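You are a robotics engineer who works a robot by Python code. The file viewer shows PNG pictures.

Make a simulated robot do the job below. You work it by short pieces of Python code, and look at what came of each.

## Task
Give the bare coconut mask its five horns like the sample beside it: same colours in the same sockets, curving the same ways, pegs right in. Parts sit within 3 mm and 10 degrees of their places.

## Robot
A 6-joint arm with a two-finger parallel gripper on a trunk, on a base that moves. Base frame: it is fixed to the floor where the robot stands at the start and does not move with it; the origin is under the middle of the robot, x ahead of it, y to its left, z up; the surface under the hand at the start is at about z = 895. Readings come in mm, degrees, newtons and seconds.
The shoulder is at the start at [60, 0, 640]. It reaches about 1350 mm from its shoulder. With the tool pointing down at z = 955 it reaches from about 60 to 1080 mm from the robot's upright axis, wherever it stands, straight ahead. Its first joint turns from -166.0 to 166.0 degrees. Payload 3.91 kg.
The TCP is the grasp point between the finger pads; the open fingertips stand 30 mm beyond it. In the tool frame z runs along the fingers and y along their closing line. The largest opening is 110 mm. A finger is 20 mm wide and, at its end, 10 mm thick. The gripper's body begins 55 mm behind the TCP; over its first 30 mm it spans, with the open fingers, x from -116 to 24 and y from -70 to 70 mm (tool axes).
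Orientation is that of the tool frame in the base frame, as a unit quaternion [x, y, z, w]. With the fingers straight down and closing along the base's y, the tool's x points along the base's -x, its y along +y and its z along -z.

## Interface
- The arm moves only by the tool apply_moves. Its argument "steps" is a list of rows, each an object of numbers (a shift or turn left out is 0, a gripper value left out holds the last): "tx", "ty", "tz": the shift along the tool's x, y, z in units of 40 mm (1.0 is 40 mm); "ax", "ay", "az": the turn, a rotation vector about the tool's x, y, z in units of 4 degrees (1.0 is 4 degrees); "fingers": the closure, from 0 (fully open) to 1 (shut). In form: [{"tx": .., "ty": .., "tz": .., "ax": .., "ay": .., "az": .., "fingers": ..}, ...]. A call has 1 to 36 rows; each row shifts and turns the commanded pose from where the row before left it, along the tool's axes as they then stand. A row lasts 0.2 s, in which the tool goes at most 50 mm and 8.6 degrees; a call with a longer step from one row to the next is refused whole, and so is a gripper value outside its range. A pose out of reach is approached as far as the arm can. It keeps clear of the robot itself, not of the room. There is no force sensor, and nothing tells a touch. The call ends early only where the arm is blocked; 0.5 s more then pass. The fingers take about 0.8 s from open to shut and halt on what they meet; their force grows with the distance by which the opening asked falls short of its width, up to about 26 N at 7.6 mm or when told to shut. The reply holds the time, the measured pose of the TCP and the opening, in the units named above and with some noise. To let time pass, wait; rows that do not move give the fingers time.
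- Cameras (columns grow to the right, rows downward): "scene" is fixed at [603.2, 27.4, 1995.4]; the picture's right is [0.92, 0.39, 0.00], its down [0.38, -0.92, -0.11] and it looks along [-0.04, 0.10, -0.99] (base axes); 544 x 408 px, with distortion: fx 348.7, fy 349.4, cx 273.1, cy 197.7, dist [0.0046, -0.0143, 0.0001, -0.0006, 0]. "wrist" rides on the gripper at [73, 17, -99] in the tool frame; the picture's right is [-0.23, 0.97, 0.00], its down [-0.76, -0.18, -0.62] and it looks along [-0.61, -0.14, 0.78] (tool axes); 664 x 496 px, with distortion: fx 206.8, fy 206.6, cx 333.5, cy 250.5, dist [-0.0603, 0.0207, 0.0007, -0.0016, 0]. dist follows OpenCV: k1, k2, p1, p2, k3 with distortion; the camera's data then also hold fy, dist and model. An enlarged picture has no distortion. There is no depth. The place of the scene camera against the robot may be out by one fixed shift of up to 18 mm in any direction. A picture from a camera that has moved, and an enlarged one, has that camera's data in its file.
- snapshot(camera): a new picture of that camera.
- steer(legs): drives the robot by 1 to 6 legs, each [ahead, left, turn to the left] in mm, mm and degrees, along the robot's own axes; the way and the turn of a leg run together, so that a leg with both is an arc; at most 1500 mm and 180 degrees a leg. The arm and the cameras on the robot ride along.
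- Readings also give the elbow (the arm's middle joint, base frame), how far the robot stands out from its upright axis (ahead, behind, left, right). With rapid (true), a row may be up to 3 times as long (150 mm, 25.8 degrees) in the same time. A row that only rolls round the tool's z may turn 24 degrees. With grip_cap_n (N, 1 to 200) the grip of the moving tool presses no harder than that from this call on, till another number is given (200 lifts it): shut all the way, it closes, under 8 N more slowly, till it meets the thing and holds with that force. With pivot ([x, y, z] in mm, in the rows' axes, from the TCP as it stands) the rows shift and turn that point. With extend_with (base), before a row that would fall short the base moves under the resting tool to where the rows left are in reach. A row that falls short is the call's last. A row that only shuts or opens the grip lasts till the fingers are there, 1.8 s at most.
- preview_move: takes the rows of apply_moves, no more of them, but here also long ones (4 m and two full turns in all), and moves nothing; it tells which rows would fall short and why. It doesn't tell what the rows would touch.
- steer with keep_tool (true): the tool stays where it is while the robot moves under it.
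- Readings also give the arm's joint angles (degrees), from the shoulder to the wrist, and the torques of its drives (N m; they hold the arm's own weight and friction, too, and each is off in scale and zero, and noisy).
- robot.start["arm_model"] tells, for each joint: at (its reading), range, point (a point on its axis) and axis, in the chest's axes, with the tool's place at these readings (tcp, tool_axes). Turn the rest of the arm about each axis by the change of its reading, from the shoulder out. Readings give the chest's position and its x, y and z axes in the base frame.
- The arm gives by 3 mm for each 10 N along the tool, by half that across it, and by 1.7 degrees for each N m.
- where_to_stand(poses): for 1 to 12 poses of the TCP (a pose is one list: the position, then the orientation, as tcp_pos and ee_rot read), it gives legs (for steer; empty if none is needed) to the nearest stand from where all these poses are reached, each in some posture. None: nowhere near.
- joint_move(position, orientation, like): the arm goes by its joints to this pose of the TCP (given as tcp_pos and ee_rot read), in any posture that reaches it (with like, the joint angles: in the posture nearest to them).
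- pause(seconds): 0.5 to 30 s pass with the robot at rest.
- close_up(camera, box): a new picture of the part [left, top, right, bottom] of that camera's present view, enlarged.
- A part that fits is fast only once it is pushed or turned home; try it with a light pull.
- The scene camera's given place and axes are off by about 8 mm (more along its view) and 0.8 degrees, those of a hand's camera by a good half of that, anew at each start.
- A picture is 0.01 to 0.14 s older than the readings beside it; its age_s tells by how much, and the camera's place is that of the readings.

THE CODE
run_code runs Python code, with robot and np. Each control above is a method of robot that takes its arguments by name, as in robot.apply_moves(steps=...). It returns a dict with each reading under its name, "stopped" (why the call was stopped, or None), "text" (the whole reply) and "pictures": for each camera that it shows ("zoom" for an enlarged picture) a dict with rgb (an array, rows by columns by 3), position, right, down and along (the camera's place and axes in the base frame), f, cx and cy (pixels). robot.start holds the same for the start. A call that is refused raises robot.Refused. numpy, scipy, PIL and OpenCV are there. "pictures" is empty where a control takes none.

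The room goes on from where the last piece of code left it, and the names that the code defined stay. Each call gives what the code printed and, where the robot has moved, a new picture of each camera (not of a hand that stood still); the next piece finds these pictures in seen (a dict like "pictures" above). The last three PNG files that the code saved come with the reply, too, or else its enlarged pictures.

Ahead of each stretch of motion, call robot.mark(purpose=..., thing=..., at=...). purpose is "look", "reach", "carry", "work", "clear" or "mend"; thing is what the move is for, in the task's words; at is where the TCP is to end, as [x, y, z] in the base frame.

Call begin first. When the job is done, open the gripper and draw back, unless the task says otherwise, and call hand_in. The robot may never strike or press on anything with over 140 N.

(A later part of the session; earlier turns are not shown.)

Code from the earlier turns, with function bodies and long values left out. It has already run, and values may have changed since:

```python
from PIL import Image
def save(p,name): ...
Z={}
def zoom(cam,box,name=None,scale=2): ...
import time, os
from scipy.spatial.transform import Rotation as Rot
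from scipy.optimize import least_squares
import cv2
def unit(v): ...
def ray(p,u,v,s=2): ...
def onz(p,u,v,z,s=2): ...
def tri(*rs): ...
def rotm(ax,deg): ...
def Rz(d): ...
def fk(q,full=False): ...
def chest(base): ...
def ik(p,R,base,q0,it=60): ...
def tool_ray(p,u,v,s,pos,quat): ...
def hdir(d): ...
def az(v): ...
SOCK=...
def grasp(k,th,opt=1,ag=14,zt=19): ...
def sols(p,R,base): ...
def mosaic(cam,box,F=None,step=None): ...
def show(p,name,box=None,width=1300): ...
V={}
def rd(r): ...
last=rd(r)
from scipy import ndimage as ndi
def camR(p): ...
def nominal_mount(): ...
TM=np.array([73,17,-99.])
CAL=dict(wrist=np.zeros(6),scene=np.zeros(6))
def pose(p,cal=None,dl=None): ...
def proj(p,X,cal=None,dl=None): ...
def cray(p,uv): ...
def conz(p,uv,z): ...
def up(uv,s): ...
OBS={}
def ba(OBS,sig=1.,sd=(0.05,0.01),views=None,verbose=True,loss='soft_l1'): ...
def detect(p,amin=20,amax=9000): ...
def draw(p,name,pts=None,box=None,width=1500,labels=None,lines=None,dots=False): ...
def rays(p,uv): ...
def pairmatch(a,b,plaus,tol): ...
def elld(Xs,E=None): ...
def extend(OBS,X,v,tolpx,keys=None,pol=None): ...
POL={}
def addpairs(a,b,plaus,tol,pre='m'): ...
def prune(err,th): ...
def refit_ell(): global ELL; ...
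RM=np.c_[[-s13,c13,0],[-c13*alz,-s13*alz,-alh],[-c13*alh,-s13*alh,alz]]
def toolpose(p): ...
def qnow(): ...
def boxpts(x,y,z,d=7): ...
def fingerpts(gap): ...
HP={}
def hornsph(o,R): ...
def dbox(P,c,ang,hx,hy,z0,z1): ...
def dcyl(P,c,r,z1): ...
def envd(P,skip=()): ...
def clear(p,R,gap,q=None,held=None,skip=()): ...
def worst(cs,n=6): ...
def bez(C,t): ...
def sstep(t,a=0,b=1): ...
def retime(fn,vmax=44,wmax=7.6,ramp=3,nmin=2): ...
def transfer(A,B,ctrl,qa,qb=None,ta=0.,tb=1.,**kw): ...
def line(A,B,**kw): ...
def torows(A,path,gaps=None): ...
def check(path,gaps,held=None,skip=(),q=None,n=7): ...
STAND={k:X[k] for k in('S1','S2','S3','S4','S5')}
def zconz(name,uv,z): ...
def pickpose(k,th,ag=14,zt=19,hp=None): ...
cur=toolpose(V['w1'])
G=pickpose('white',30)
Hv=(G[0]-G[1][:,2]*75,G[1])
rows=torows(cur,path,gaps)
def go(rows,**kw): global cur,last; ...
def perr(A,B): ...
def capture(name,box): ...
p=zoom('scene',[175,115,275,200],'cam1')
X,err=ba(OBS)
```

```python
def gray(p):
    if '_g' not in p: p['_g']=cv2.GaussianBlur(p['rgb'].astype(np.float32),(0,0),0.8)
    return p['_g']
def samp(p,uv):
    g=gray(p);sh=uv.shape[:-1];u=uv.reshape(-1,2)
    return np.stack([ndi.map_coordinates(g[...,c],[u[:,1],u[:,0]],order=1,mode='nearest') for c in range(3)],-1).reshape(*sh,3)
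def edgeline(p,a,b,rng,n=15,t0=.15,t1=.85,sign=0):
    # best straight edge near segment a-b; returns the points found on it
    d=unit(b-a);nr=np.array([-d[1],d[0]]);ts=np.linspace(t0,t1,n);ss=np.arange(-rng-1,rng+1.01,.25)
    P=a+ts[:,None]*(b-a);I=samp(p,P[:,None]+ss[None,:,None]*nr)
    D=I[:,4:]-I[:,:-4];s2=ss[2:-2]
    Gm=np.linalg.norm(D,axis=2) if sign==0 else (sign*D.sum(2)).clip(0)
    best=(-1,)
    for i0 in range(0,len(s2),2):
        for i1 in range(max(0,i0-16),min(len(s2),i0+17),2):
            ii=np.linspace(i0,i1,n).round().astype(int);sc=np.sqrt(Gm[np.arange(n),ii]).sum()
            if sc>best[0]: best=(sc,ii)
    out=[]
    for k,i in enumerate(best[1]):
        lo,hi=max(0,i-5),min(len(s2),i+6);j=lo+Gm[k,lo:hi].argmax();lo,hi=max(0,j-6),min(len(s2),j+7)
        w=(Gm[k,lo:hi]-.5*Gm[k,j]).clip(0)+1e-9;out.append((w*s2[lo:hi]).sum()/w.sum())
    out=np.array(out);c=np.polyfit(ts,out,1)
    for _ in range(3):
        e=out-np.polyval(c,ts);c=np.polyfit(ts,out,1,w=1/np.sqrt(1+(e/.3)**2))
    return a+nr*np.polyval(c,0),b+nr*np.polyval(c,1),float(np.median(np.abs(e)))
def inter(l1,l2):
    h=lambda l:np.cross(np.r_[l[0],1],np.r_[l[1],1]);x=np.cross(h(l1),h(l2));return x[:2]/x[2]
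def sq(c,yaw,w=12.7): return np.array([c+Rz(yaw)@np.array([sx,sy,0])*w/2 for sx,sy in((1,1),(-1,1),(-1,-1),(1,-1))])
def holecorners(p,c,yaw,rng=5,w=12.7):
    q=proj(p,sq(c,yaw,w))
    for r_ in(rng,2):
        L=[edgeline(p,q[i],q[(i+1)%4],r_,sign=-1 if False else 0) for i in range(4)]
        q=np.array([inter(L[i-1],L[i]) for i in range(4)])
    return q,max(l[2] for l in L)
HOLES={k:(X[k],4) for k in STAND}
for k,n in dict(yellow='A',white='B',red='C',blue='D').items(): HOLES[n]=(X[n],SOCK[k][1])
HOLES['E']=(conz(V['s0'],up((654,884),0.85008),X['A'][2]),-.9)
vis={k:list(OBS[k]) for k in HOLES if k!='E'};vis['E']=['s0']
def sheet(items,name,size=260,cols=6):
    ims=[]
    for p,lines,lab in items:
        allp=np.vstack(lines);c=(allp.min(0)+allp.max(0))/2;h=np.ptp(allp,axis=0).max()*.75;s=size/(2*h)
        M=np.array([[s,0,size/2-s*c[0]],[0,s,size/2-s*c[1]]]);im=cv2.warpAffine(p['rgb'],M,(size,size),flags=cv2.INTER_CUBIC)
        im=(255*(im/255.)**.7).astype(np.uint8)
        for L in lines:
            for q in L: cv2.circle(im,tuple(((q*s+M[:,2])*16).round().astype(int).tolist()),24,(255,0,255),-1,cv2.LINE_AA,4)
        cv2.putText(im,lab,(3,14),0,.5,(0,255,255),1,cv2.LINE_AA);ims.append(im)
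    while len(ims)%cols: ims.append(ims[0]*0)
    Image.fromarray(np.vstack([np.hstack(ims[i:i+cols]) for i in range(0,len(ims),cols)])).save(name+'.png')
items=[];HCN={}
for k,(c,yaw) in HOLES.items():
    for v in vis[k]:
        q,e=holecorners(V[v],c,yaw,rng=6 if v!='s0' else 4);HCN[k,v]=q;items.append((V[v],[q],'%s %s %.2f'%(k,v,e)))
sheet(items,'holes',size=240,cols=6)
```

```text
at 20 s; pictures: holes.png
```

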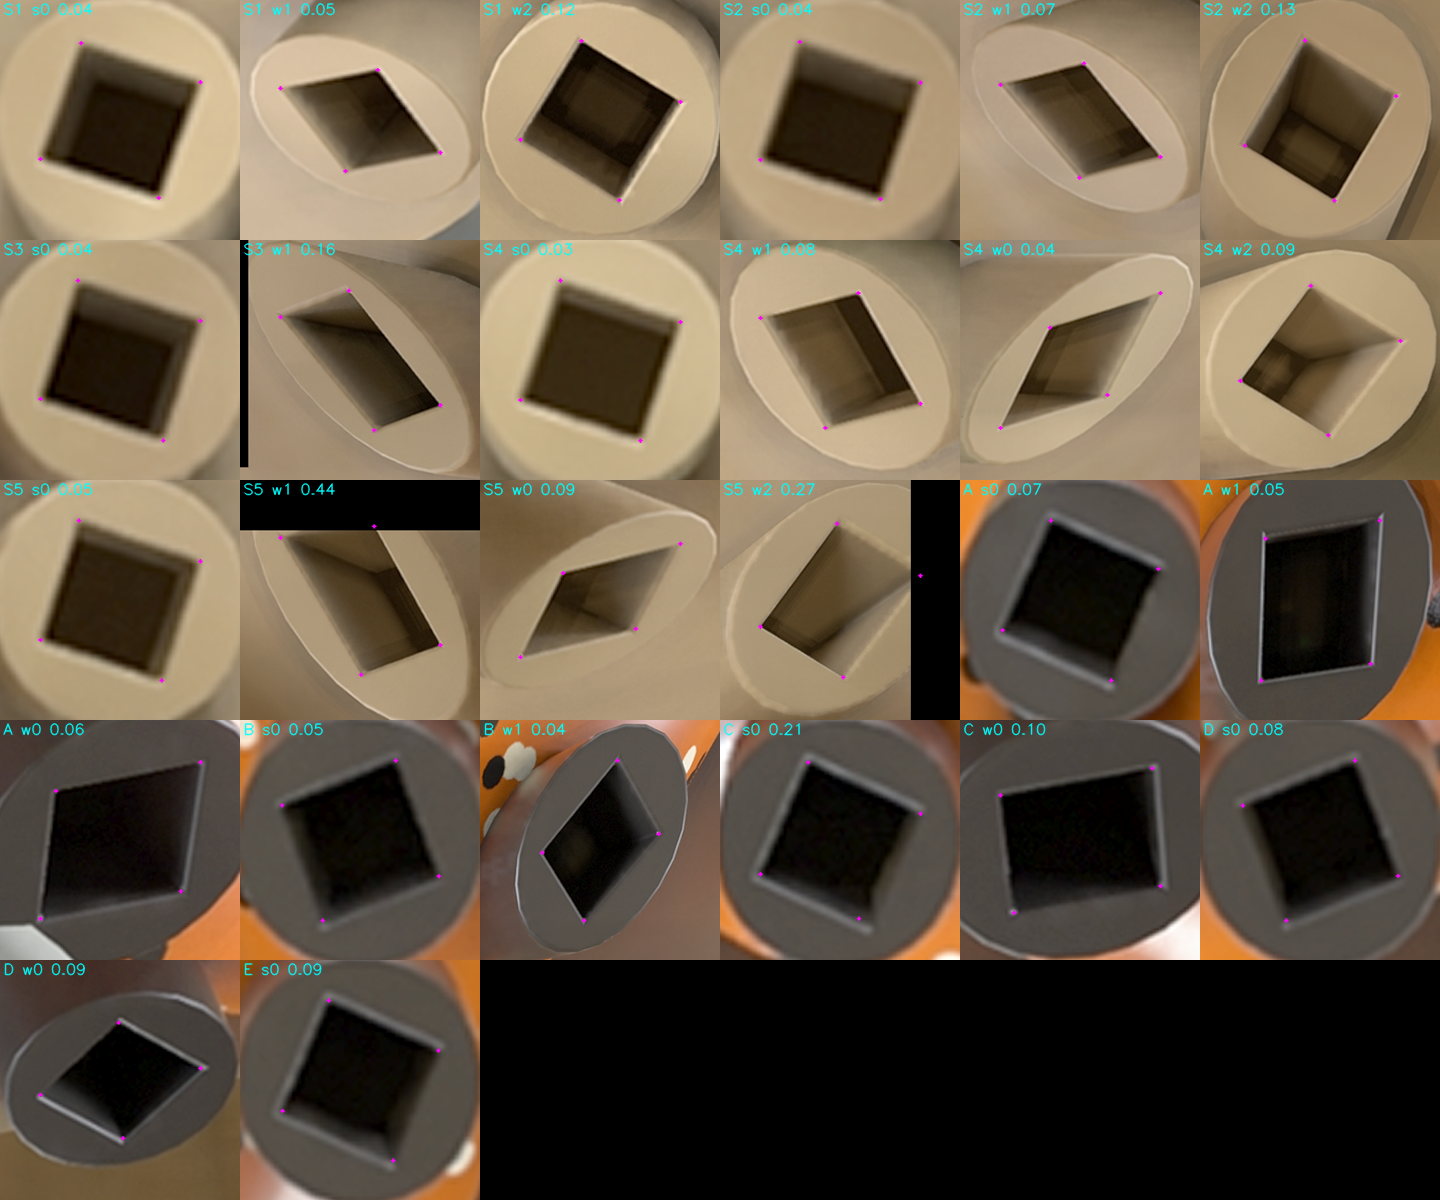

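```python
for k in list(OBS):
    if k not in POL: del OBS[k]
for (k,v),q in HCN.items():
    if k[0]=='S' and (k,v) not in(('S5','w1'),('S5','w2')):
        for i in range(4): OBS.setdefault('%s_%d'%(k,i),{})[v]=q[i]
X,err=ba(OBS,sig=.4)
print(extend(OBS,X,'w2',5,keys=[k for k in X if k[0]=='h']))
X,err=ba(OBS,sig=.4);prune(err,1.5)
print({k:round(e,1) for k,e in err.items() if e>1})
X,err=ba(OBS,sig=.4,sd=(1,.1))
for k in STAND:
    c=np.array([X['%s_%d'%(k,i)] for i in range(4)]);STAND[k]=c.mean(0);print(k,c.mean(0),np.linalg.norm(c-np.roll(c,1,0),axis=1),az(c[0]-c[1]))
```

```text
wrist [12.48  0.65  6.97  0.03  0.6   0.38] +- [0.13 0.35 0.36 0.04 0.03 0.03]  in tool [ 65.44  28.06 -93.96]
scene [ 5.55 -7.82  8.3   0.41  0.09 -0.11] +- [2.42 2.65 0.37 0.14 0.13 0.05]
  s0 68 med 0.15 max 0.97 None
  w0 31 med 0.14 max 0.70 [ 0.    0.   -0.04 -0.01  0.   -0.01]
  w1 68 med 0.09 max 3.49 [ 0.   -0.    0.03 -0.    0.    0.02]
  w2 26 med 0.14 max 0.86 [-0.01  0.    0.01  0.    0.   -0.02]
0
wrist [12.48  0.65  6.97  0.03  0.6   0.38] +- [0.13 0.35 0.36 0.04 0.03 0.03]  in tool [ 65.44  28.06 -93.96]
scene [ 5.55 -7.82  8.3   0.41  0.09 -0.11] +- [2.42 2.65 0.37 0.14 0.13 0.05]
  s0 68 med 0.15 max 0.97 None
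  w0 31 med 0.14 max 0.70 [ 0.    0.   -0.04 -0.01  0.   -0.01]
  w1 68 med 0.09 max 3.49 [ 0.   -0.    0.03 -0.    0.    0.02]
  w2 26 med 0.14 max 0.86 [-0.01  0.    0.01  0.    0.   -0.02]
{('hg36', 'w1'): 1.0, ('hg38', 'w1'): 1.0, ('S1_0', 'w1'): 1.3, ('S2_0', 'w1'): 3.5, ('S2_1', 'w1'): 2.2, ('S4_0', 'w1'): 1.0, ('S4_2', 'w1'): 1.0}
wrist [12.01  1.24  5.83 -0.02  0.68  0.36] +- [0.98 2.19 2.64 0.08 0.15 0.2 ]  in tool [ 65.79  27.65 -95.21]
scene [10.23 -6.37  6.81  0.5  -0.19 -0.14] +- [2.92 3.06 3.85 0.16 0.15 0.23]
  s0 68 med 0.16 max 0.97 None
  w0 31 med 0.09 max 0.56 [ 0.14  0.05 -0.38 -0.02 -0.01  0.02]
  w1 68 med 0.08 max 2.98 [-0.13 -0.28  0.22 -0.01 -0.01  0.05]
  w2 26 med 0.12 max 0.39 [-0.04  0.18  0.17 -0.    0.01 -0.07]
S1 [432.02 222.52 926.74] [12.61 12.9  12.72 12.89] 4.028245371752096
S2 [559.53 261.96 926.66] [12.59 12.93 12.56 12.87] 4.350423842082223
S3 [690.09 261.79 926.62] [12.59 12.91 12.5  12.88] 4.118227366557659
S4 [568.43 142.37 926.62] [13.06 12.85 13.02 12.91] 4.379067077092158
S5 [698.21 152.02 926.73] [12.97 12.82 12.9  12.89] 4.208707783647295
at 20 s; pictures: none, as the robot has not moved
```

```python
X,err=ba(OBS,sig=.4,sd=(.3,.03))
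for k in STAND: STAND[k]=np.mean([X['%s_%d'%(k,i)] for i in range(4)],0)
print(STAND)
def camtool():
    c=CAL['wrist'];return TM+RM@c[:3],RM@Rot.from_rotvec(np.radians(c[3:])).as_matrix()
def tray(p,uv):
    o,R=camtool();return o,unit(R@np.array([(uv[0]-p['cx'])/p['f'],(uv[1]-p['cy'])/p['f'],1]))
for nm,sg,a,b in [('Lfront',-1,(715,697),(228,757)),('Lback',-1,(755,760),(264,836)),('Rfront',1,(1204,588),(467,703))]:
    o1,d1=tray(V['w1'],up(a,.51167));o2,d2=tray(V['w2'],up(b,.58027))
    print(nm,tri((o1-[0,sg*55.05,0],d1),(o2-[0,sg*23.3,0],d2)), 'on y-plane',o1+d1*(sg*55.05-o1[1])/d1[1],o2+d2*(sg*23.3-o2[1])/d2[1])
for nm,q in [('railL',(258,593)),('railR',(885,492)),('railL2',(138,715)),('railR2',(980,620))]:
    o,d=tray(Z['wl1'],up(q,1.5));print(nm,o+d*(24-o[0])/d[0])
p=V['w2'];draw(p,'f2',box=[150,850,1200,1750])
for k in 'wrgby': print(k,np.array([X[n] for n in X if n.startswith('h'+k)]).round(1).tolist())
```

```text
wrist [12.11  0.92  6.48  0.01  0.67  0.39] +- [0.34 0.93 1.01 0.05 0.07 0.08]  in tool [ 65.62  27.71 -94.5 ]
scene [ 9.37 -6.88  7.73  0.47 -0.13 -0.13] +- [2.55 2.69 1.25 0.14 0.14 0.1 ]
  s0 68 med 0.16 max 0.92 None
  w0 31 med 0.08 max 0.59 [ 0.05  0.02 -0.34 -0.02 -0.    0.  ]
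  w1 68 med 0.08 max 3.07 [ 0.01 -0.07  0.25 -0.    0.    0.04]
  w2 26 med 0.12 max 0.40 [-0.06  0.05  0.09  0.    0.   -0.05]
{'S1': array([432.29, 222.57, 926.08]), 'S2': array([559.75, 261.99, 925.97]), 'S3': array([690.3 , 261.8 , 925.95]), 'S4': array([568.59, 142.46, 925.97]), 'S5': array([698.39, 152.04, 925.99])}
Lfront (array([ 9.29,  0.08, 29.86]), [0.13, 0.13]) on y-plane [  9.12 -55.05  29.93] [  9.32 -23.3   30.1 ]
Lback (array([-9.9 ,  0.15, 29.93]), [0.2, 0.2]) on y-plane [ -9.88 -55.05  30.27] [-10.3 -23.3  30.2]
Rfront (array([ 9.44,  1.78, 29.95]), [0.14, 0.14]) on y-plane [12.74 55.05 22.3 ] [-28.35  23.3  114.24]
railL [ 24.   -49.1  -56.05]
railR [ 24.    54.9  -56.71]
railL2 [ 24.   -51.59 -74.75]
railR2 [ 24.    54.06 -75.51]
w [[487.6, 276.4, 929.4], [473.5, 261.8, 928.3], [464.0, 243.8, 924.6], [463.3, 255.9, 927.2], [458.0, 232.1, 922.6], [484.0, 265.8, 925.4], [461.3, 218.2, 919.6]]
r [[626.6, 215.4, 929.9], [645.9, 205.9, 927.3], [621.6, 226.3, 929.5], [638.3, 214.9, 928.4], [633.0, 205.1, 926.9], [657.7, 208.7, 924.5], [614.8, 216.4, 928.0], [670.2, 204.7, 922.7], [657.0, 200.1, 923.2]]
g [[634.4, 111.9, 930.1], [586.8, 87.9, 924.3], [615.0, 106.2, 929.1], [573.5, 61.1, 921.0], [626.1, 104.0, 926.5], [597.8, 95.0, 926.2], [582.7, 74.0, 922.9], [608.9, 98.1, 924.9], [592.8, 83.7, 922.6], [636.9, 103.7, 921.6], [618.2, 98.8, 921.0], [569.6, 43.9, 919.5], [586.6, 72.1, 918.6], [602.4, 90.8, 920.1]]
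b [[306.7, 119.3, 929.4], [299.6, 107.7, 926.3], [318.7, 123.3, 924.2], [286.9, 101.3, 925.7]]
y [[732.7, 61.4, 923.8], [712.5, 55.0, 918.9], [743.4, 70.5, 923.1], [720.3, 63.9, 921.4]]
at 20 s; pictures: f2.png
```

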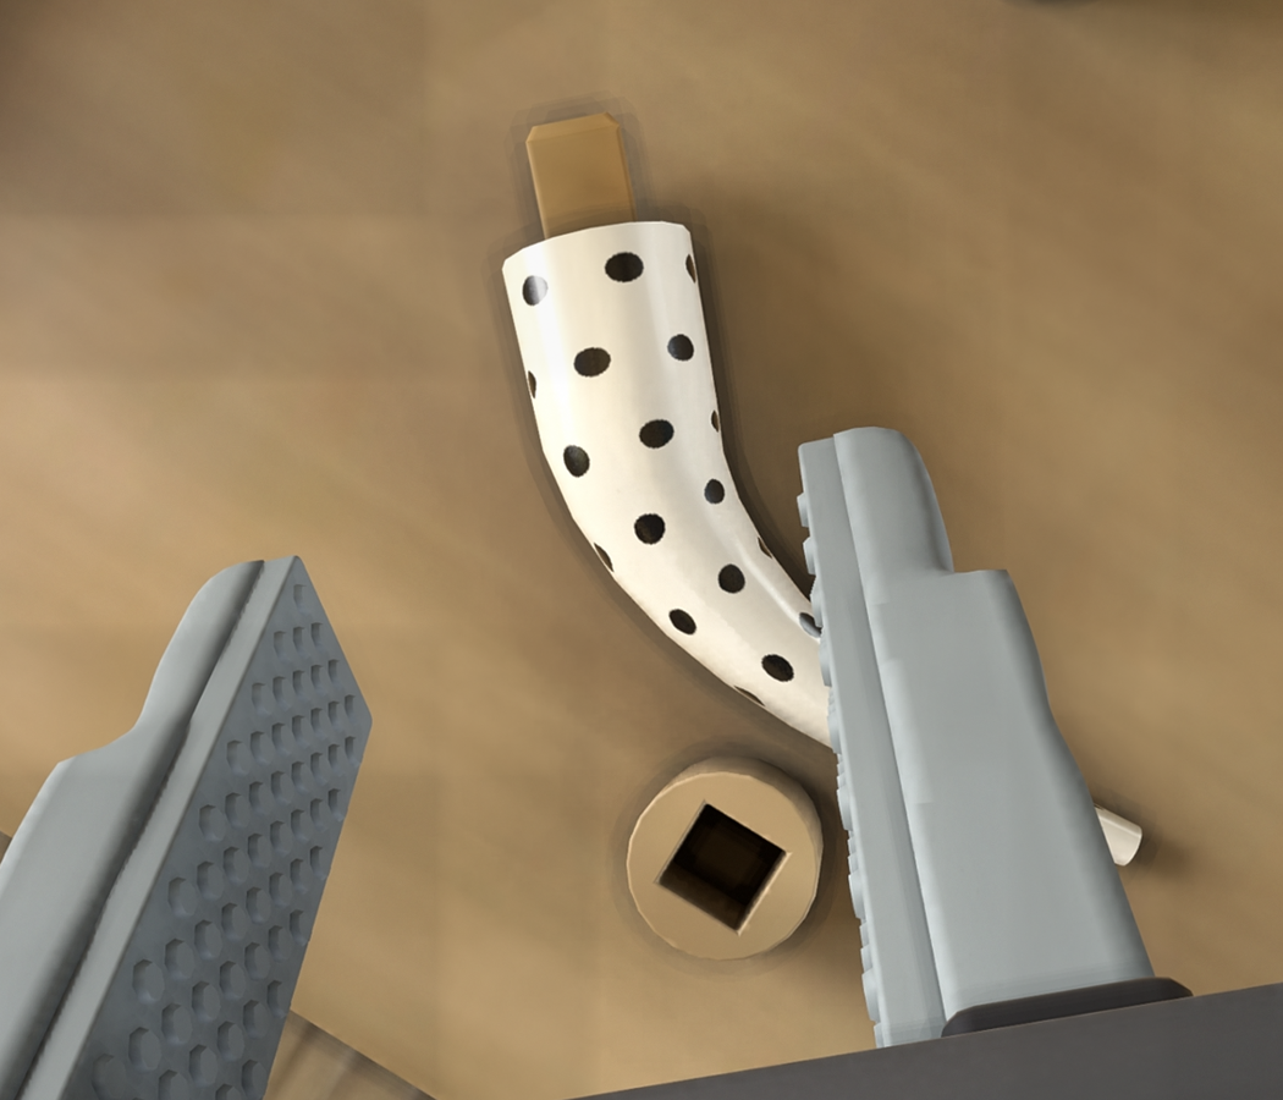

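```python
HANDP=dict(rail=boxpts((-25,25),(-55,55),(-125,-55)),copper=boxpts((-116,-74),(-38,38),(-175,-55),9),cam=boxpts((52,98),(0,45),(-125,-80),9))
for k,(pic,b,pg,tp,z,zt_) in dict(white=('w1',(444,216),(494,194),(206,562),917.5,908),red=('r1',(447,305),(416,254),(830,485),917.5,908),green=('gy1',(456.5,189),(515,194),(68,373),917.5,917),yellow=('gy1',(620,517),(563,511),(1017,558),907,877),blue=('blue1',(545,361),(595,348),(155,513),905,896)).items():
    B=zconz(pic,b,z);Pg=zconz(pic,pg,z-(5 if k in('yellow','blue') else 0));T=zconz(pic,tp,zt_)
    a=unit(B-Pg);c=unit((T-B)-a*(a@(T-B)));HP[k]=(B,np.c_[c,np.cross(a,c),a]);print(k,B,a,c,az(a),(T-B)@HP[k][1])
    D=(np.array([X[n] for n in X if n.startswith('h'+k[0])])-B)@HP[k][1];D=D[np.argsort(D[:,2])]
    print(np.c_[D,np.hypot(D[:,0],D[:,1]),np.degrees(np.arctan2(D[:,1],D[:,0]))].round(1))
```

```text
white [488.22 283.65 917.5 ] [-0.68 -0.73  0.  ] [ 0.72 -0.67 -0.17] -132.9305033958542 [57.1  -0.   93.19]
[[ 2.4 12.5  5.7 12.7 79. ]
 [ 7.6  9.3 16.  12.  50.6]
 [ 2.2 11.4 26.  11.6 78.8]
 [-1.   9.7 37.3  9.7 95.9]
 [ 8.1  8.6 45.7 11.8 46.6]
 [12.   7.2 58.3 14.  31.1]
 [24.1  6.2 66.2 24.9 14.5]]
red [614.83 225.36 917.5 ] [ 0.8 -0.6  0. ] [ 0.59  0.79 -0.15] -36.56467562983877 [62.9   0.   89.73]
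[[  2.9  12.6   4.9  12.9  77.1]
 [ -8.7   9.3   5.3  12.7 133.2]
 [ -2.8  12.1  15.4  12.4 103. ]
 [  3.9  11.6  25.1  12.2  71.5]
 [ -6.8   8.4  26.7  10.8 129. ]
 [  1.3  10.1  36.5  10.2  82.4]
 [ 11.    8.8  44.4  14.1  38.7]
 [  4.    6.3  48.9   7.5  58. ]
 [ 15.4   7.6  56.8  17.2  26.4]]
green [638.82 116.63 917.5 ] [-0.95 -0.31  0.  ] [ 0.31 -0.95 -0.01] -162.05922707039502 [54.75  0.   94.29]
[[ 3.1 12.7  5.7 13.  76.4]
 [11.7  4.2  5.8 12.5 19.9]
 [ 8.1  9.1 16.  12.2 48.6]
 [10.6  3.6 25.1 11.2 18.8]
 [ 2.5 11.7 25.9 11.9 77.9]
 [ 8.4  7.5 34.2 11.2 41.7]
 [13.4  2.7 42.6 13.6 11.6]
 [ 7.9  8.8 45.7 11.8 48. ]
 [17.1  5.2 53.9 17.9 17. ]
 [11.2  6.9 58.3 13.2 31.6]
 [26.3  1.3 63.4 26.3  2.9]
 [23.2  5.6 66.6 23.9 13.5]
 [32.7  3.8 79.2 32.9  6.7]
 [47.9  2.5 88.3 47.9  3. ]]
yellow [709.27  56.46 907.  ] [0.9  0.28 0.33] [ 0.32  0.09 -0.94] 17.09476424389232 [63.87  0.   90.76]
[[ -10.3   -2.5    6.5   10.6 -166.5]
 [  -9.3    3.8   16.8   10.1  158.1]
 [  -7.9   -2.2   28.1    8.2 -164.4]
 [  -3.     3.3   40.     4.5  132.3]]
blue [329.35 143.32 905.  ] [-0.68 -0.63  0.36] [-0.25 -0.26 -0.93] -137.0742219424895 [48.41 -0.   99.56]
[[-10.    7.6  27.   12.5 142.6]
 [-10.7   2.4  39.5  11.  167.5]
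 [ -3.1   5.9  50.7   6.6 117.5]
 [  2.4   1.8  63.1   3.   36.5]]
at 20 s; pictures: none, as the robot has not moved
```

```python
AK=np.array([0,18,26,34,44,56,70,90,120.]);RK=np.array([0,12,24,36,50,70,90,120.])
NR=11
M0=np.r_[[3,10,20,31,42,53,63],[12.5,12.3,11.8,11,9.6,7.2,5,2.3],5.5+10.5*np.arange(NR),18,6,14,1.5,1.0]
def munp(m): return m[:7],m[7:15],m[15:15+NR],m[26],m[27],m[28],m[29],m[30]
SG=np.arange(0,120.01,.5)
def mcurve(m):
    al=np.radians(np.interp(SG,AK,np.r_[0,0,m[:7]]));am=(al[1:]+al[:-1])/2
    return al,np.r_[0,np.cumsum(np.sin(am))*.5],np.r_[0,np.cumsum(np.cos(am))*.5],np.interp(SG,RK,m[7:15])
def msurf(m,s,psi,cv=None,normal=False):
    al,cx,cz,r=[np.interp(s,SG,a) for a in (cv or mcurve(m))]
    n=np.c_[np.cos(psi)*np.cos(al),np.sin(psi),-np.cos(psi)*np.sin(al)]
    P=np.c_[cx,0*cx,cz]+n*r[:,None]
    if normal:
        n=n+.1*np.c_[np.sin(al),0*al,np.cos(al)]*np.clip(s/30,.2,1)[:,None];return P,n/np.linalg.norm(n,axis=1)[:,None]
    return P
DI,DJ=[a.ravel() for a in np.meshgrid(np.arange(NR),np.arange(6),indexing='ij')]
DOFF=np.zeros((NR*6,3))
def mdots(m,cv=None,normal=False):
    o=msurf(m,m[15:15+NR][DI],np.radians(m[26]+60*DJ+30*(DI%2)),cv,normal)
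    return (o[0]+DOFF,o[1]) if normal else o+DOFF
def mpeg(m):
    w,L,ch,cl=m[27:31];sg=np.array([(1,1),(-1,1),(-1,-1),(1,-1)])
    return np.vstack([np.c_[sg*w,[0]*4],np.c_[sg*w,[-(L-ch)]*4],np.c_[sg*(w-cl),[-L]*4]])
PF=[(i,(i+1)%4,4+(i+1)%4,4+i) for i in range(4)]+[(4+i,4+(i+1)%4,8+(i+1)%4,8+i) for i in range(4)]+[(8,9,10,11)]
PE={}
for fi,f_ in enumerate(PF):
    for a,b in zip(f_,f_[1:]+f_[:1]): PE.setdefault(tuple(sorted((a,b))),[]).append(fi)
def raybox(o,P,lo,hi):
    d=P-o;d=np.where(np.abs(d)<1e-9,1e-9,d);t0=(np.array(lo)-o)/d;t1=(np.array(hi)-o)/d
    a=np.minimum(t0,t1).max(1);b=np.maximum(t0,t1).min(1);return (a<b)&(a<1)&(b>0)
def toolcal(p):
    o,R=pose(p);oc,Rc=camtool();Rt=R@Rc.T;return o-Rt@oc,Rt
def handocc(p,Pw,mg=1.):
    if p['cam']!='wrist': return np.zeros(len(Pw),bool)
    t,Rt=toolcal(p);P=(Pw-t)@Rt;o=camtool()[0];g=p['read']['finger_gap']/2;occ=raybox(o,P,(-26,-57,-130),(26,57,-54))
    for s in(1,-1):
        for y0,y1,z0,z1 in((g-mg,g+9.5+mg,-55,30+mg),(g-mg,g+13.5+mg,-55,8)):
            occ|=raybox(o,P,(-10-mg,min(s*y0,s*y1),z0),(10+mg,max(s*y0,s*y1),z1))
    return occ
def bodyocc(m,cv,oc,P,mg):
    al,cx,cz,r=[a[:230:4] for a in cv];C=np.c_[cx,0*cx,cz];d=oc-P;d/=np.linalg.norm(d,axis=1)[:,None]
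    Q=P[:,None]+d[:,None]*np.arange(1.5,120,2.)[None,:,None]
    sd=(np.linalg.norm(Q[:,:,None]-C,axis=3)-r).min(2);return ((sd<mg)&(Q[...,2]>-.3)).any(1)
def findedge(p,q,nr,rng):
    ss=np.arange(-rng-1,rng+1.01,.25);tg=np.c_[-nr[:,1],nr[:,0]]
    I=sum(samp(p,q[:,None]+tg[:,None]*k+ss[None,:,None]*nr[:,None]) for k in(-1.5,0,1.5))/3
    Gm=np.linalg.norm(I[:,4:]-I[:,:-4],axis=2);s2=ss[2:-2];off=np.zeros(len(q));ok=np.zeros(len(q),bool)
    for k in range(len(q)):
        j=(Gm[k]*np.exp(-.5*(s2/(rng*1.2))**2)).argmax();lo,hi=max(0,j-6),min(len(s2),j+7)
        w=(Gm[k,lo:hi]-.5*Gm[k,j]).clip(0)+1e-9;off[k]=(w*s2[lo:hi]).sum()/w.sum();ok[k]=Gm[k,j]>5 and 1<j<len(s2)-2 and I[k].sum(1).min()>0
    return q+nr*off[:,None],ok
def inimg(p,q,mg=8):
    h,w=p['rgb'].shape[:2];return (q[:,0]>mg)&(q[:,0]<w-mg)&(q[:,1]>mg)&(q[:,1]<h-mg)
def hornobs(m,hp,p,tol,smax=108,extra=None):
    o,Rh=hp;cv=mcurve(m);oc=(pose(p)[0]-o)@Rh;W=lambda P:P@Rh.T+o;dist=np.linalg.norm(oc-[0,0,20]);px=p['f']/dist
    def good(P,q): 
        g=inimg(p,q)&~handocc(p,W(P))&(((W(P)-pose(p)[0])@pose(p)[1])[:,2]>10)
        return g&~extra(p,W(P)) if extra else g
    ob={}
    P,N=mdots(m,cv,True);v=oc-P;v/=np.linalg.norm(v,axis=1)[:,None];q=proj(p,W(P))
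    vi=np.where(((N*v).sum(1)>.42)&good(P,q)&~handocc(p,W(P),3)&(m[15:15+NR][DI]<smax))[0]
    if len(vi): vi=vi[~bodyocc(m,cv,oc,P[vi]+N[vi]*1.5,0)]
    D=p['dots'];ii=[];uv=[]
    for i in vi:
        if not len(D): break
        d=np.linalg.norm(D[:,:2]-q[i],axis=1);j=d.argmin()
        if d[j]<max(tol*px,2): ii.append(i);uv.append(D[j,:2])
    ob['d']=(np.array(ii,int),np.array(uv).reshape(-1,2))
    # outline of the body
    ss=np.arange(1.5,smax,2.);ps=np.radians(np.arange(0,360,3.));S_,P_=np.meshgrid(ss,ps,indexing='ij')
    P,N=msurf(m,S_.ravel(),P_.ravel(),cv,True);f=(N*(oc-P)).sum(1).reshape(S_.shape);f2=np.roll(f,-1,1)
    i,j=np.where(f*f2<0);s=ss[i];psi=ps[j]+np.radians(3)*f[i,j]/(f[i,j]-f2[i,j])
    P,N=msurf(m,s,psi,cv,True);k=~bodyocc(m,cv,oc,P+N*1.0,0);s,psi,P,N=s[k],psi[k],P[k],N[k]
    T=msurf(m,s+.5,psi,cv)-P
    # rim
    pr=np.radians(np.arange(0,360,8.));Pr,Nr=msurf(m,0*pr,pr,cv,True);side=((oc-Pr)*Nr).sum(1)/dist
    k=(side>.2) if oc[2]>0 else (side<-.2)
    if oc[2]<0:
        for _ in [0]: k&=~raybox(oc,Pr,(-m[27]-1,-m[27]-1,-m[28]-1),(m[27]+1,m[27]+1,0))
    s=np.r_[s,0*pr[k]];psi=np.r_[psi,pr[k]];P=np.vstack([P,Pr[k]]);T=np.vstack([T,np.cross([0,0,.5],Nr[k])])
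    q=proj(p,W(P));t=proj(p,W(P+T))-q;t/=np.linalg.norm(t,axis=1)[:,None];nr=np.c_[t[:,1],-t[:,0]]
    k=good(P,q);e,ok=findedge(p,q[k],nr[k],max(2,tol*px));ob['s']=(s[k][ok],psi[k][ok],e[ok],nr[k][ok])
    # outline of the peg
    Vp=mpeg(m);cen=np.array([0,0,-7.]);fv=[]
    for f_ in PF:
        n=unit(np.cross(Vp[f_[1]]-Vp[f_[0]],Vp[f_[2]]-Vp[f_[0]]));n*=np.sign(n@(Vp[f_[0]]-cen));fv.append(n@(oc-Vp[f_[0]])>0)
    L=[(a,b,t) for (a,b),fs in PE.items() if len(fs)==2 and fv[fs[0]]!=fv[fs[1]] and np.linalg.norm(Vp[a]-Vp[b])>4 for t in np.linspace(.12,.88,9)]
    a,b,tt=[np.array(x) for x in zip(*L)];P=Vp[a]+(Vp[b]-Vp[a])*tt[:,None];q=proj(p,W(P));t=proj(p,W(Vp[b]))-proj(p,W(Vp[a]));t/=np.linalg.norm(t,axis=1)[:,None];nr=np.c_[t[:,1],-t[:,0]]
    k=good(P,q)&~bodyocc(m,cv,oc,P,.8);e,ok=findedge(p,q[k],nr[k],max(2,tol*px)) if k.any() else (np.zeros((0,2)),np.zeros(0,bool))
    ob['p']=(a[k][ok],b[k][ok],tt[k][ok],e[ok],nr[k][ok]);ob['px']=px
    return ob
def hornres(m,hp,p,ob,cv=None,sg=(.1,.2,.12),raw=False):
    o,Rh=hp;cv=cv or mcurve(m);W=lambda P:P@Rh.T+o;px=ob['px'];sc=lambda s:np.hypot(s*px,.35) if not raw else px
    i,uv=ob['d'];r1=(proj(p,W(mdots(m,cv)[i]))-uv).ravel()/sc(sg[0]) if len(i) else np.zeros(0)
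    s,psi,e,nr=ob['s'];r2=((proj(p,W(msurf(m,s,psi,cv)))-e)*nr).sum(1)/sc(sg[1])/(1 if raw else 1.7) if len(s) else np.zeros(0)
    a,b,t,e,nr=ob['p'];Vp=mpeg(m);r3=((proj(p,W(Vp[a]+(Vp[b]-Vp[a])*t[:,None]))-e)*nr).sum(1)/sc(sg[2])/(1 if raw else 1.7) if len(a) else np.zeros(0)
    return (r1,r2,r3) if raw else np.r_[r1,r2,r3]
def padd(hp,d): return hp[0]+hp[1]@d[:3],hp[1]@Rot.from_rotvec(np.radians(d[3:])).as_matrix()
def hornlines(m,hp,p):
    o,Rh=hp;W=lambda P:proj(p,P@Rh.T+o);Vp=mpeg(m);pr=np.radians(np.arange(0,361,10.))
    return [W(Vp[list(e)]) for e in PE]+[W(msurf(m,0*pr,pr))]
def hornshow(m,hp,p,ob,name,width=1000):
    pts=np.vstack([ob['d'][1],ob['s'][2],ob['p'][3]]);lo,hi=pts.min(0)-40,pts.max(0)+40
    draw(p,name,pts=pts,box=[*lo,*hi],lines=hornlines(m,hp,p),width=width)
HV=dict(white=['s0','w1','w2'],red=['s0','w0','w1','w2'],green=['s0','w0','w1','w2'],yellow=['s0','w0'],blue=['s0','w1'])
MM=M0.copy()
# first poses from the triangulated dots
for k in HP:
    D=np.array([X[n] for n in X if n.startswith('h'+k[0])]);best=None
    for roll in ((0,) if k!='blue' else range(-30,31,6)):
        h0=padd(HP[k],np.array([0,0,0,0,0,roll]))
        f=least_squares(lambda d:np.r_[(lambda Y:(Y-mdots(MM)[np.linalg.norm(Y[:,None]-mdots(MM)[None],axis=2).argmin(1)]).ravel())((D-padd(h0,d)[0])@padd(h0,d)[1]),d/[3,3,3,6,6,10]],np.zeros(6))
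        if best is None or f.cost<best[0]: best=(f.cost,padd(h0,f.x),roll,f.x)
    HP[k]=best[1];print(k,best[0],best[2:],HP[k][0],HP[k][1][:,2],HP[k][1][:,0])
```

```text
white 16.312316061381125 (0, array([ 0.38,  0.13, -0.45,  1.28,  1.24,  4.77])) [488.81 283.71 917.56] [-0.67 -0.74 -0.02] [ 0.74 -0.66 -0.08]
red 5.673422704430408 (0, array([-0.85,  0.8 , -0.86,  1.3 ,  6.64, -0.86])) [613.7  225.29 918.42] [ 0.86 -0.5  -0.04] [ 0.49  0.86 -0.16]
green 37.22318049730924 (0, array([ 0.09,  0.34, -0.65,  0.86,  0.03,  0.86])) [639.46 116.74 917.84] [-0.95 -0.31 -0.02] [ 0.31 -0.95  0.01]
yellow 1.018886757692275 (0, array([ 0.97,  0.38, -0.07, -0.32,  5.5 , -4.36])) [709.4   56.9  906.06] [0.93 0.29 0.24] [ 0.25 -0.01 -0.97]
blue 2.971963851057935 (0, array([-1.25, -0.25,  0.88, -0.12, -0.03,  0.28])) [328.89 143.27 906.48] [-0.68 -0.64  0.36] [-0.25 -0.27 -0.93]
at 20 s; pictures: none, as the robot has not moved
```

```python
def jointfit(HV,tols,fitmodel=True):
    global MM
    ks=list(HV)
    for tol in tols:
        OB={(k,v):hornobs(MM,HP[k],V[v],tol) for k in ks for v in HV[k]}
        def res(x):
            m=MM+x[:31] if fitmodel else MM;cv=mcurve(m)
            return np.concatenate([hornres(m,padd(HP[k],x[31+6*ks.index(k):37+6*ks.index(k)]),V[v],ob,cv) for (k,v),ob in OB.items()]+[(MM+x[:31]-M0)/3 if fitmodel else x[:31]])
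        f=least_squares(res,np.zeros(31+6*len(ks)),loss='cauchy',max_nfev=12)
        if fitmodel: MM=MM+f.x[:31]
        for i,k in enumerate(ks): HP[k]=padd(HP[k],f.x[31+6*i:37+6*i])
    for (k,v),ob in OB.items():
        print(k,v,[(len(r),round(float(np.median(np.abs(r))),2) if len(r) else None) for r in hornres(MM,HP[k],V[v],ob,raw=True)])
    for k in ks: print(k,HP[k][0],'a',HP[k][1][:,2].round(3),'c',HP[k][1][:,0].round(3),'az',az(HP[k][1][:,2]).round(2))
    return OB
t=time.time()
OB=jointfit({k:HV[k] for k in('white','red','green')},[2.5,1.5,.8,.5]);print(munp(MM),time.time()-t)
for k in('white','red','green'): hornshow(MM,HP[k],V['w2'],OB[k,'w2'],'fit_'+k)
```

```text
white s0 [(14, 0.06), (125, 0.07), (35, 0.2)]
white w1 [(18, 0.09), (122, 0.06), (32, 0.03)]
white w2 [(18, 0.07), (76, 0.08), (25, 0.05)]
red s0 [(16, 0.06), (125, 0.05), (36, 0.07)]
red w0 [(10, 0.14), (95, 0.12), (0, None)]
red w1 [(18, 0.15), (122, 0.11), (32, 0.08)]
red w2 [(8, 0.09), (93, 0.1), (36, 0.04)]
green s0 [(12, 0.04), (124, 0.11), (36, 0.19)]
green w0 [(18, 0.14), (125, 0.12), (29, 0.12)]
green w1 [(16, 0.06), (124, 0.07), (33, 0.11)]
green w2 [(10, 0.16), (125, 0.08), (29, 0.02)]
white [487.88 283.45 918.44] a [-0.69 -0.72 -0.02] c [ 0.72 -0.69 -0.13] az -133.9
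red [614.58 225.55 918.35] a [ 0.83 -0.56 -0.02] c [ 0.56  0.82 -0.13] az -34.19
green [638.62 116.5  918.51] a [-0.96 -0.28 -0.02] c [ 0.28 -0.96 -0.01] az -164.05
(array([ 5.75, 16.19, 27.89, 37.44, 44.95, 51.94, 59.56]), array([12.37, 12.22, 11.87, 10.27,  8.66,  6.65,  4.97,  2.63]), array([  5.1 ,  15.35,  25.72,  36.15,  47.46,  58.  ,  68.5 ,  79.  ,  89.5 , 100.  , 110.5 ]), np.float64(15.01938034779508), np.float64(6.019870349198085), np.float64(14.989862984103908), np.float64(1.5084199403382725), np.float64(1.1850250708609338)) 14.489035606384277
at 20 s; pictures: fit_white.png, fit_red.png, fit_green.png
```

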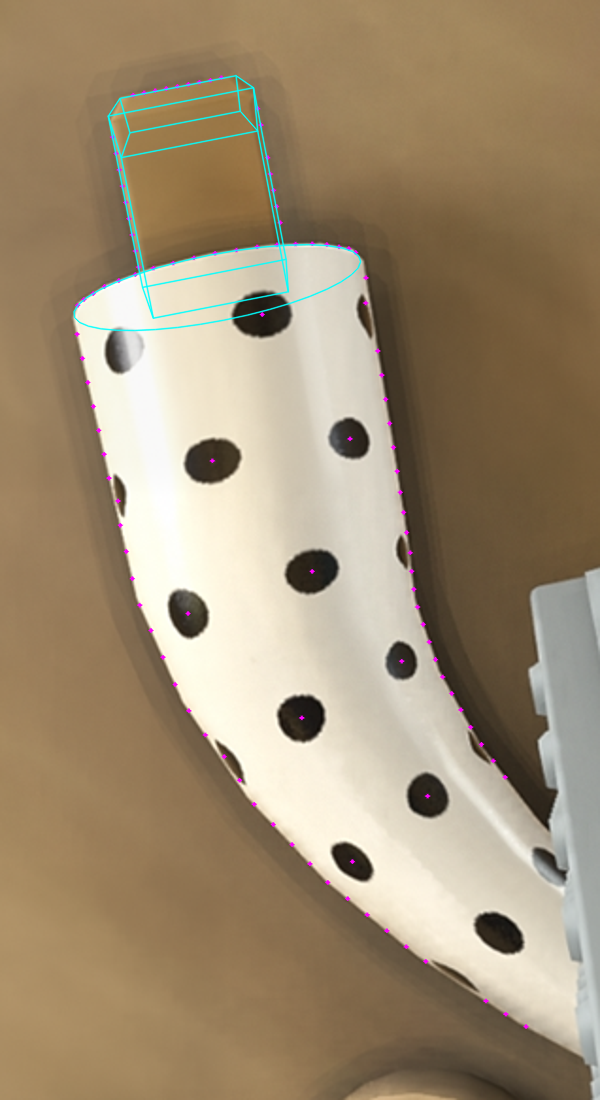

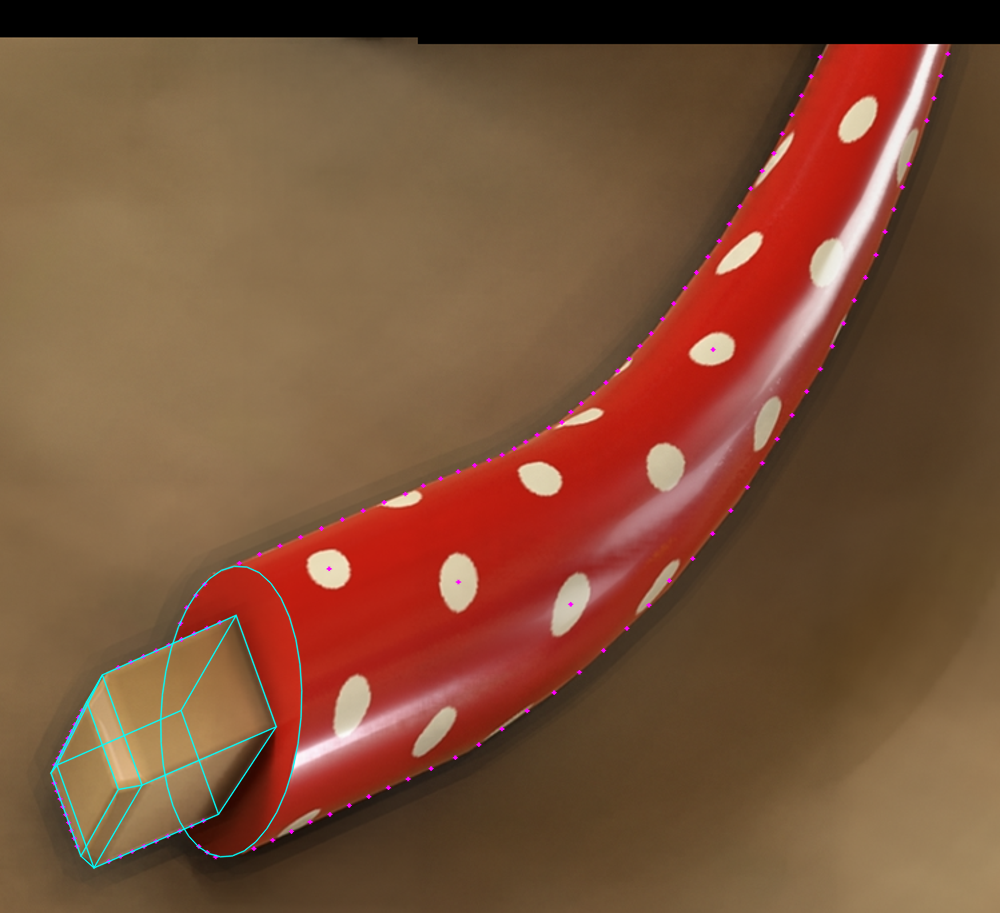

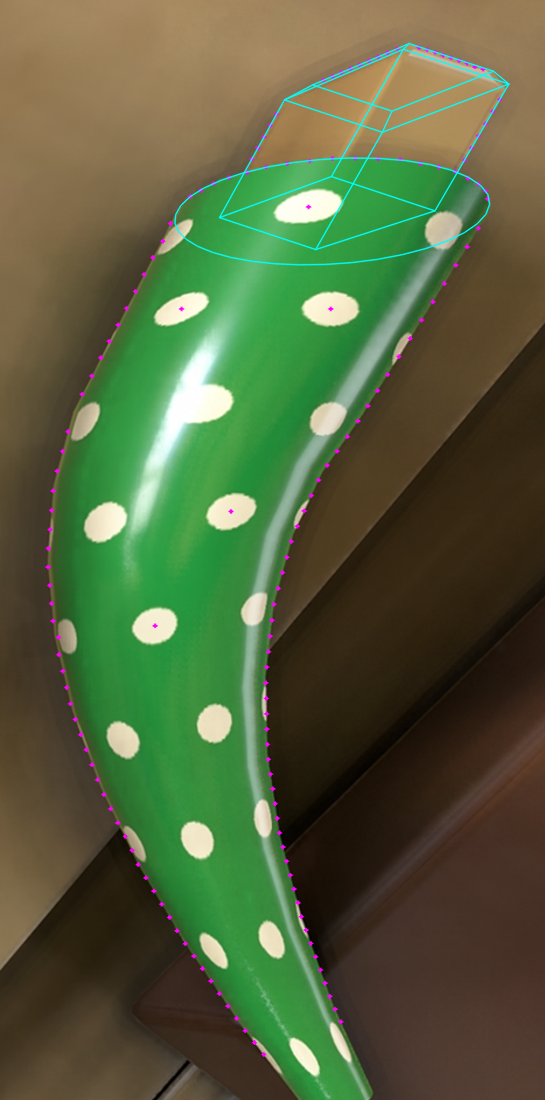

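```python
MM[15+4:15+NR]=[47.4,59.5,73,88,105,130,140];M0[15:15+NR]=MM[15:15+NR]
OB=jointfit(HV,[2,1,.5]);print(munp(MM))
cv=mcurve(MM);HCd=np.array([[np.interp(s,SG,cv[1]),0,np.interp(s,SG,cv[2]),np.interp(s,SG,cv[3])] for s in np.linspace(8,114,36)]);print(HCd[-1])
ZT,ZTRAY,ZB=894.5,906,909.5
G=pickpose('white',30,ag=15,zt=23.6);print(G[0],worst([clear(*G,46)]))
def approach(A,B,lead=.5,**kw):
    d=(B[0]-A[0])@B[1][:,2];rv=Rot.from_matrix(A[1].T@B[1]).as_rotvec()
    return retime(lambda t:(bez([A[0],B[0]-B[1][:,2]*d*lead,B[0]],t),A[1]@Rot.from_rotvec(rv*sstep(t,0,.7)).as_matrix()),**kw)
path=approach(cur,G,vmax=20);check(path,46);rows=torows(cur,path)
robot.mark(purpose='reach',thing='white horn',at=G[0].round(1).tolist())
go(rows);print(perr(cur,G))
```

```text
white s0 [(18, 0.06), (125, 0.08), (35, 0.18)]
white w1 [(24, 0.09), (122, 0.07), (31, 0.03)]
white w2 [(18, 0.06), (76, 0.08), (24, 0.06)]
red s0 [(20, 0.06), (125, 0.05), (36, 0.09)]
red w0 [(14, 0.06), (95, 0.12), (0, None)]
red w1 [(22, 0.16), (122, 0.1), (32, 0.08)]
red w2 [(10, 0.11), (93, 0.1), (36, 0.04)]
green s0 [(14, 0.04), (124, 0.12), (36, 0.2)]
green w0 [(22, 0.13), (125, 0.12), (28, 0.1)]
green w1 [(26, 0.07), (124, 0.08), (33, 0.11)]
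green w2 [(18, 0.17), (125, 0.08), (29, 0.02)]
yellow s0 [(12, 0.09), (126, 0.17), (34, 0.11)]
yellow w0 [(10, 0.15), (72, 0.23), (21, 0.11)]
blue s0 [(14, 0.08), (128, 0.09), (31, 0.19)]
blue w1 [(14, 0.1), (64, 0.14), (34, 0.07)]
white [487.88 283.45 918.44] a [-0.69 -0.72 -0.02] c [ 0.72 -0.69 -0.13] az -133.9
red [614.58 225.55 918.34] a [ 0.83 -0.56 -0.02] c [ 0.56  0.82 -0.13] az -34.19
green [638.63 116.5  918.5 ] a [-0.96 -0.28 -0.02] c [ 0.28 -0.96 -0.01] az -164.05
yellow [709.93  57.2  906.24] a [0.92 0.29 0.26] c [ 0.26  0.05 -0.97] az 17.42
blue [327.51 142.92 905.36] a [-0.64 -0.61  0.47] c [-0.34 -0.32 -0.88] az -136.11
(array([ 5.7 , 16.19, 27.93, 37.42, 44.98, 51.92, 59.73]), array([12.37, 12.23, 11.88, 10.26,  8.65,  6.63,  4.97,  2.65]), array([  5.1 ,  15.36,  25.72,  36.15,  47.46,  60.05,  74.06,  88.  , 105.  , 130.  , 140.  ]), np.float64(15.026058654971212), np.float64(6.019101764330487), np.float64(15.004465637591679), np.float64(2.6681753818599505), np.float64(1.216809562316297))
[55.97  0.   90.7   3.11]
[469.3  264.15 938.53] [(('finger', 'tray'), (1.6, 0)), (('finger', 'white'), (10.7, 0)), (('finger', 'table'), (13.1, 0)), (('copper', 'tray'), (22.2, 0)), (('copper', 'S1'), (32.6, 0)), (('copper', 'table'), (33.7, 0))]
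7 rows; joints min [ 35.  17.  79. -30.  84. -76.] max [ 38.  17.  86. -29.  90. -74.] maxstep 1.7
[(('finger', 'tray'), (1.6, 6)), (('finger', 'white'), (10.7, 5)), (('finger', 'table'), (13.1, 6)), (('copper', 'tray'), (22.2, 6)), (('copper', 'S1'), (32.6, 6)), (('copper', 'table'), (33.7, 6)), (('finger', 'S1'), (36.6, 6))]
time_s: 21.8
tcp_pos: [468.5, 262.2, 938.3]
ee_rot: [0.888, 0.378, 0.24, -0.101]
finger_gap: 46.6
joint angles: [37.6, 16.6, 0.0, 86.1, -29.6, 84.6, -73.7]
joint torques: [0.96, -42.29, 0.29, -21.84, -0.88, 0.32, -0.01]
elbow: [859.1, -106.6, 1193.4]
joints allow a turn about the tool's z of: [240.0, -90.0]
robot x, y, heading: [1100.7, -215.5, -174.8]
stands out: [734.0, 305.0, 305.0, 572.0]
chest position: [1037.6, -220.0, 640.0]
chest axes: [[-0.9959, -0.09, -0.0037], [0.0899, -0.9959, 0.0021], [-0.0038, 0.0018, 1.0]]
(array([-0.08, -1.56,  1.2 ]), array([ 0.02, -0.08, -0.08]))
at 22 s; pictures: scene, wrist
```

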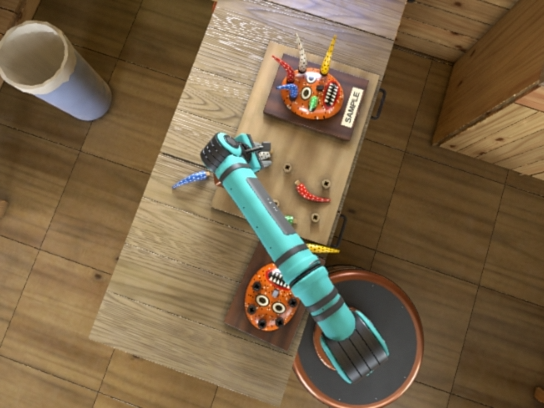

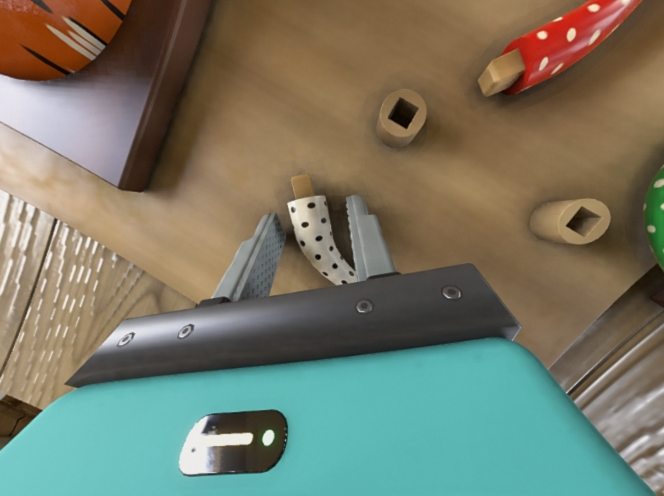

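```python
MM[29]=1.6
p=capture('w3',[240,60,620,300])
def fithorn(hp,views,tols=(2,1,.5,.4),smax=108,verbose=True,extra=None):
    for tol in tols:
        ob={v:hornobs(MM,hp,V[v],tol,smax,extra) for v in views};cv=mcurve(MM)
        f=least_squares(lambda d:np.concatenate([hornres(MM,padd(hp,d),V[v],ob[v],cv) for v in views]+[d/10]),np.zeros(6),loss='cauchy');hp=padd(hp,f.x)
    if verbose:
        for v in views: print(' ',v,[(len(r),round(float(np.median(np.abs(r))),2) if len(r) else None) for r in hornres(MM,hp,V[v],ob[v],raw=True)])
        print('  sd',np.sqrt(np.diag(np.linalg.inv(f.jac.T@f.jac))))
    return hp,ob
def hdiff(a,b): return (a[0]-b[0]).round(2),np.degrees(Rot.from_matrix(a[1]@b[1].T).as_rotvec()).round(2)
hp,ob=fithorn(HP['white'],['w3']);print(hdiff(hp,HP['white']))
hornshow(MM,hp,p,ob['w3'],'fit')
def intool(hp,T): return T[1].T@(hp[0]-T[0]),T[1].T@hp[1]
pre=intool(hp,toolcal(p));print(pre, pre[0]+pre[1][:,2]*15)
```

```text
w3 [(20, 0.06), (70, 0.04), (32, 0.02)]
  sd [0.04 0.19 0.04 0.32 0.09 0.33]
(array([-0.63, -0.97,  1.2 ]), array([-0.21, -0.21,  0.  ]))
(array([13.15, -0.86, 30.84]), array([[-0.06,  0.48, -0.88],
       [ 0.99,  0.13,  0.  ],
       [ 0.11, -0.87, -0.48]])) [ 0.01 -0.84 23.62]
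at 22 s; pictures: fit.png
```

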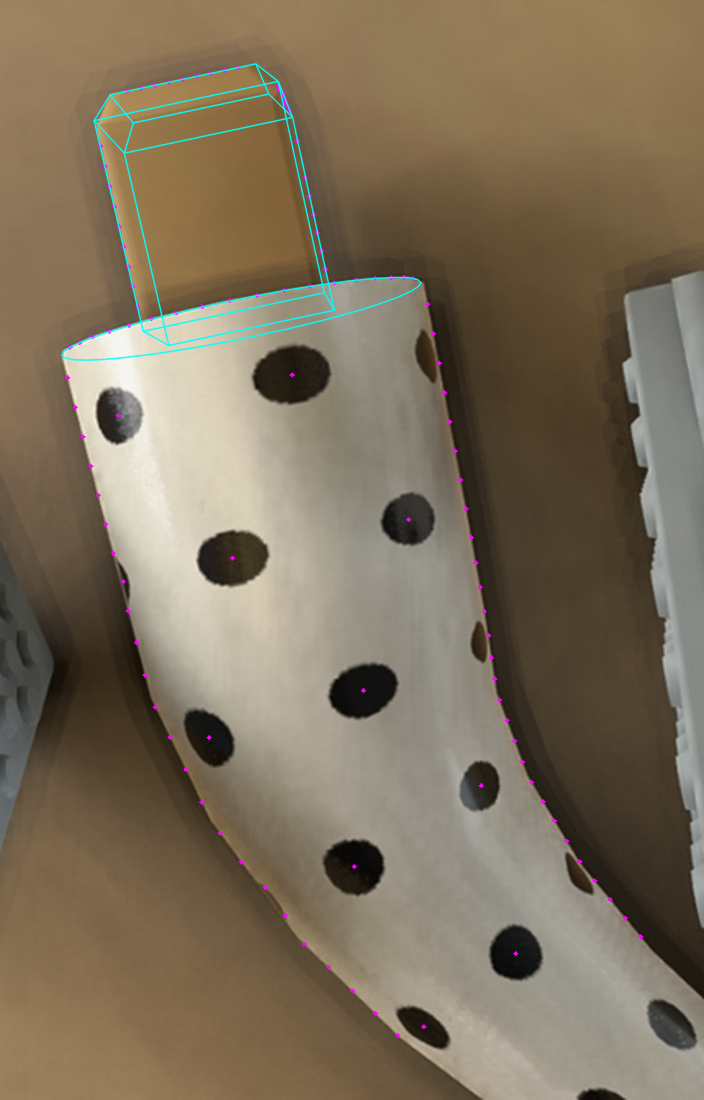

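```python
def addstands(v,ks,rng=14):
    items=[]
    for k in ks:
        q,e=holecorners(V[v],STAND[k],4.1,rng=rng,w=12.8);items.append((V[v],[q],'%s %.2f'%(k,e)))
        for i in range(4): OBS['%s_%d'%(k,i)][v]=q[i]
    return items
sheet(addstands('w3',['S2','S4'],rng=16),'holes',cols=2)
V['w3']['sd']=(1.5,.2)
X,err=ba(OBS,sig=.4,sd=(.3,.03),verbose=False);print(extend(OBS,X,'w3',6,keys=[k for k in X if k[0]=='h']))
X,err=ba(OBS,sig=.4,sd=(.3,.03))
V['w3'].pop('sd')
X,err=ba(OBS,sig=.4,sd=(1,.1))
for v in ('w0','w1','w2','w3'):
    T=toolpose(V[v]);rr=V[v]['read'];print(v,T[0],'reading-cam',np.array(rr['tcp_pos'])-T[0],np.degrees(Rot.from_matrix(Rot.from_quat(rr['ee_rot']).as_matrix()@T[1].T).as_rotvec()))
```

```text
5
wrist [12.14  1.13  6.27  0.    0.69  0.36] +- [0.34 0.91 1.   0.05 0.07 0.08]  in tool [ 65.58  27.74 -94.8 ]
scene [ 9.41 -6.89  7.86  0.46 -0.14 -0.15] +- [2.54 2.68 1.23 0.14 0.14 0.1 ]
  s0 68 med 0.16 max 0.93 None
  w0 31 med 0.08 max 0.54 [ 0.06  0.03 -0.35 -0.02 -0.    0.  ]
  w1 68 med 0.08 max 3.18 [ 0.01 -0.08  0.22 -0.    0.    0.04]
  w2 26 med 0.14 max 0.64 [-0.09  0.    0.17  0.01  0.   -0.04]
  w3 13 med 0.13 max 0.18 [ 0.48  1.04 -1.17 -0.06 -0.07 -0.06]
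wrist [12.29  2.03  5.35 -0.03  0.75  0.28] +- [0.9  1.9  2.4  0.08 0.13 0.18]  in tool [ 65.42  27.85 -96.08]
scene [ 9.71 -6.12  8.59  0.49 -0.21 -0.26] +- [2.84 2.99 3.21 0.16 0.15 0.21]
  s0 68 med 0.17 max 0.97 None
  w0 31 med 0.08 max 0.53 [ 0.14  0.06 -0.42 -0.03 -0.    0.03]
  w1 68 med 0.07 max 3.17 [-0.15 -0.22  0.15  0.   -0.    0.06]
  w2 26 med 0.13 max 0.62 [-0.27 -0.41  0.73  0.02  0.03 -0.04]
  w3 13 med 0.12 max 0.18 [ 0.25  0.52 -0.43 -0.03 -0.03 -0.05]
w0 [ 540.85 -245.36 1131.1 ] reading-cam [ 0.65  0.16 -2.2 ] [ 0.03 -0.09  0.13]
w1 [ 540.55  -18.1  1130.18] reading-cam [-1.15 -1.8  -0.28] [-0.03 -0.07 -0.07]
w2 [ 446.44  241.5  1003.52] reading-cam [-1.64 -0.6   0.38] [ 0.03 -0.1  -0.09]
w3 [469.22 262.58 939.73] reading-cam [-0.72 -0.38 -1.43] [ 0.04 -0.14  0.07]
at 22 s; pictures: holes.png
```

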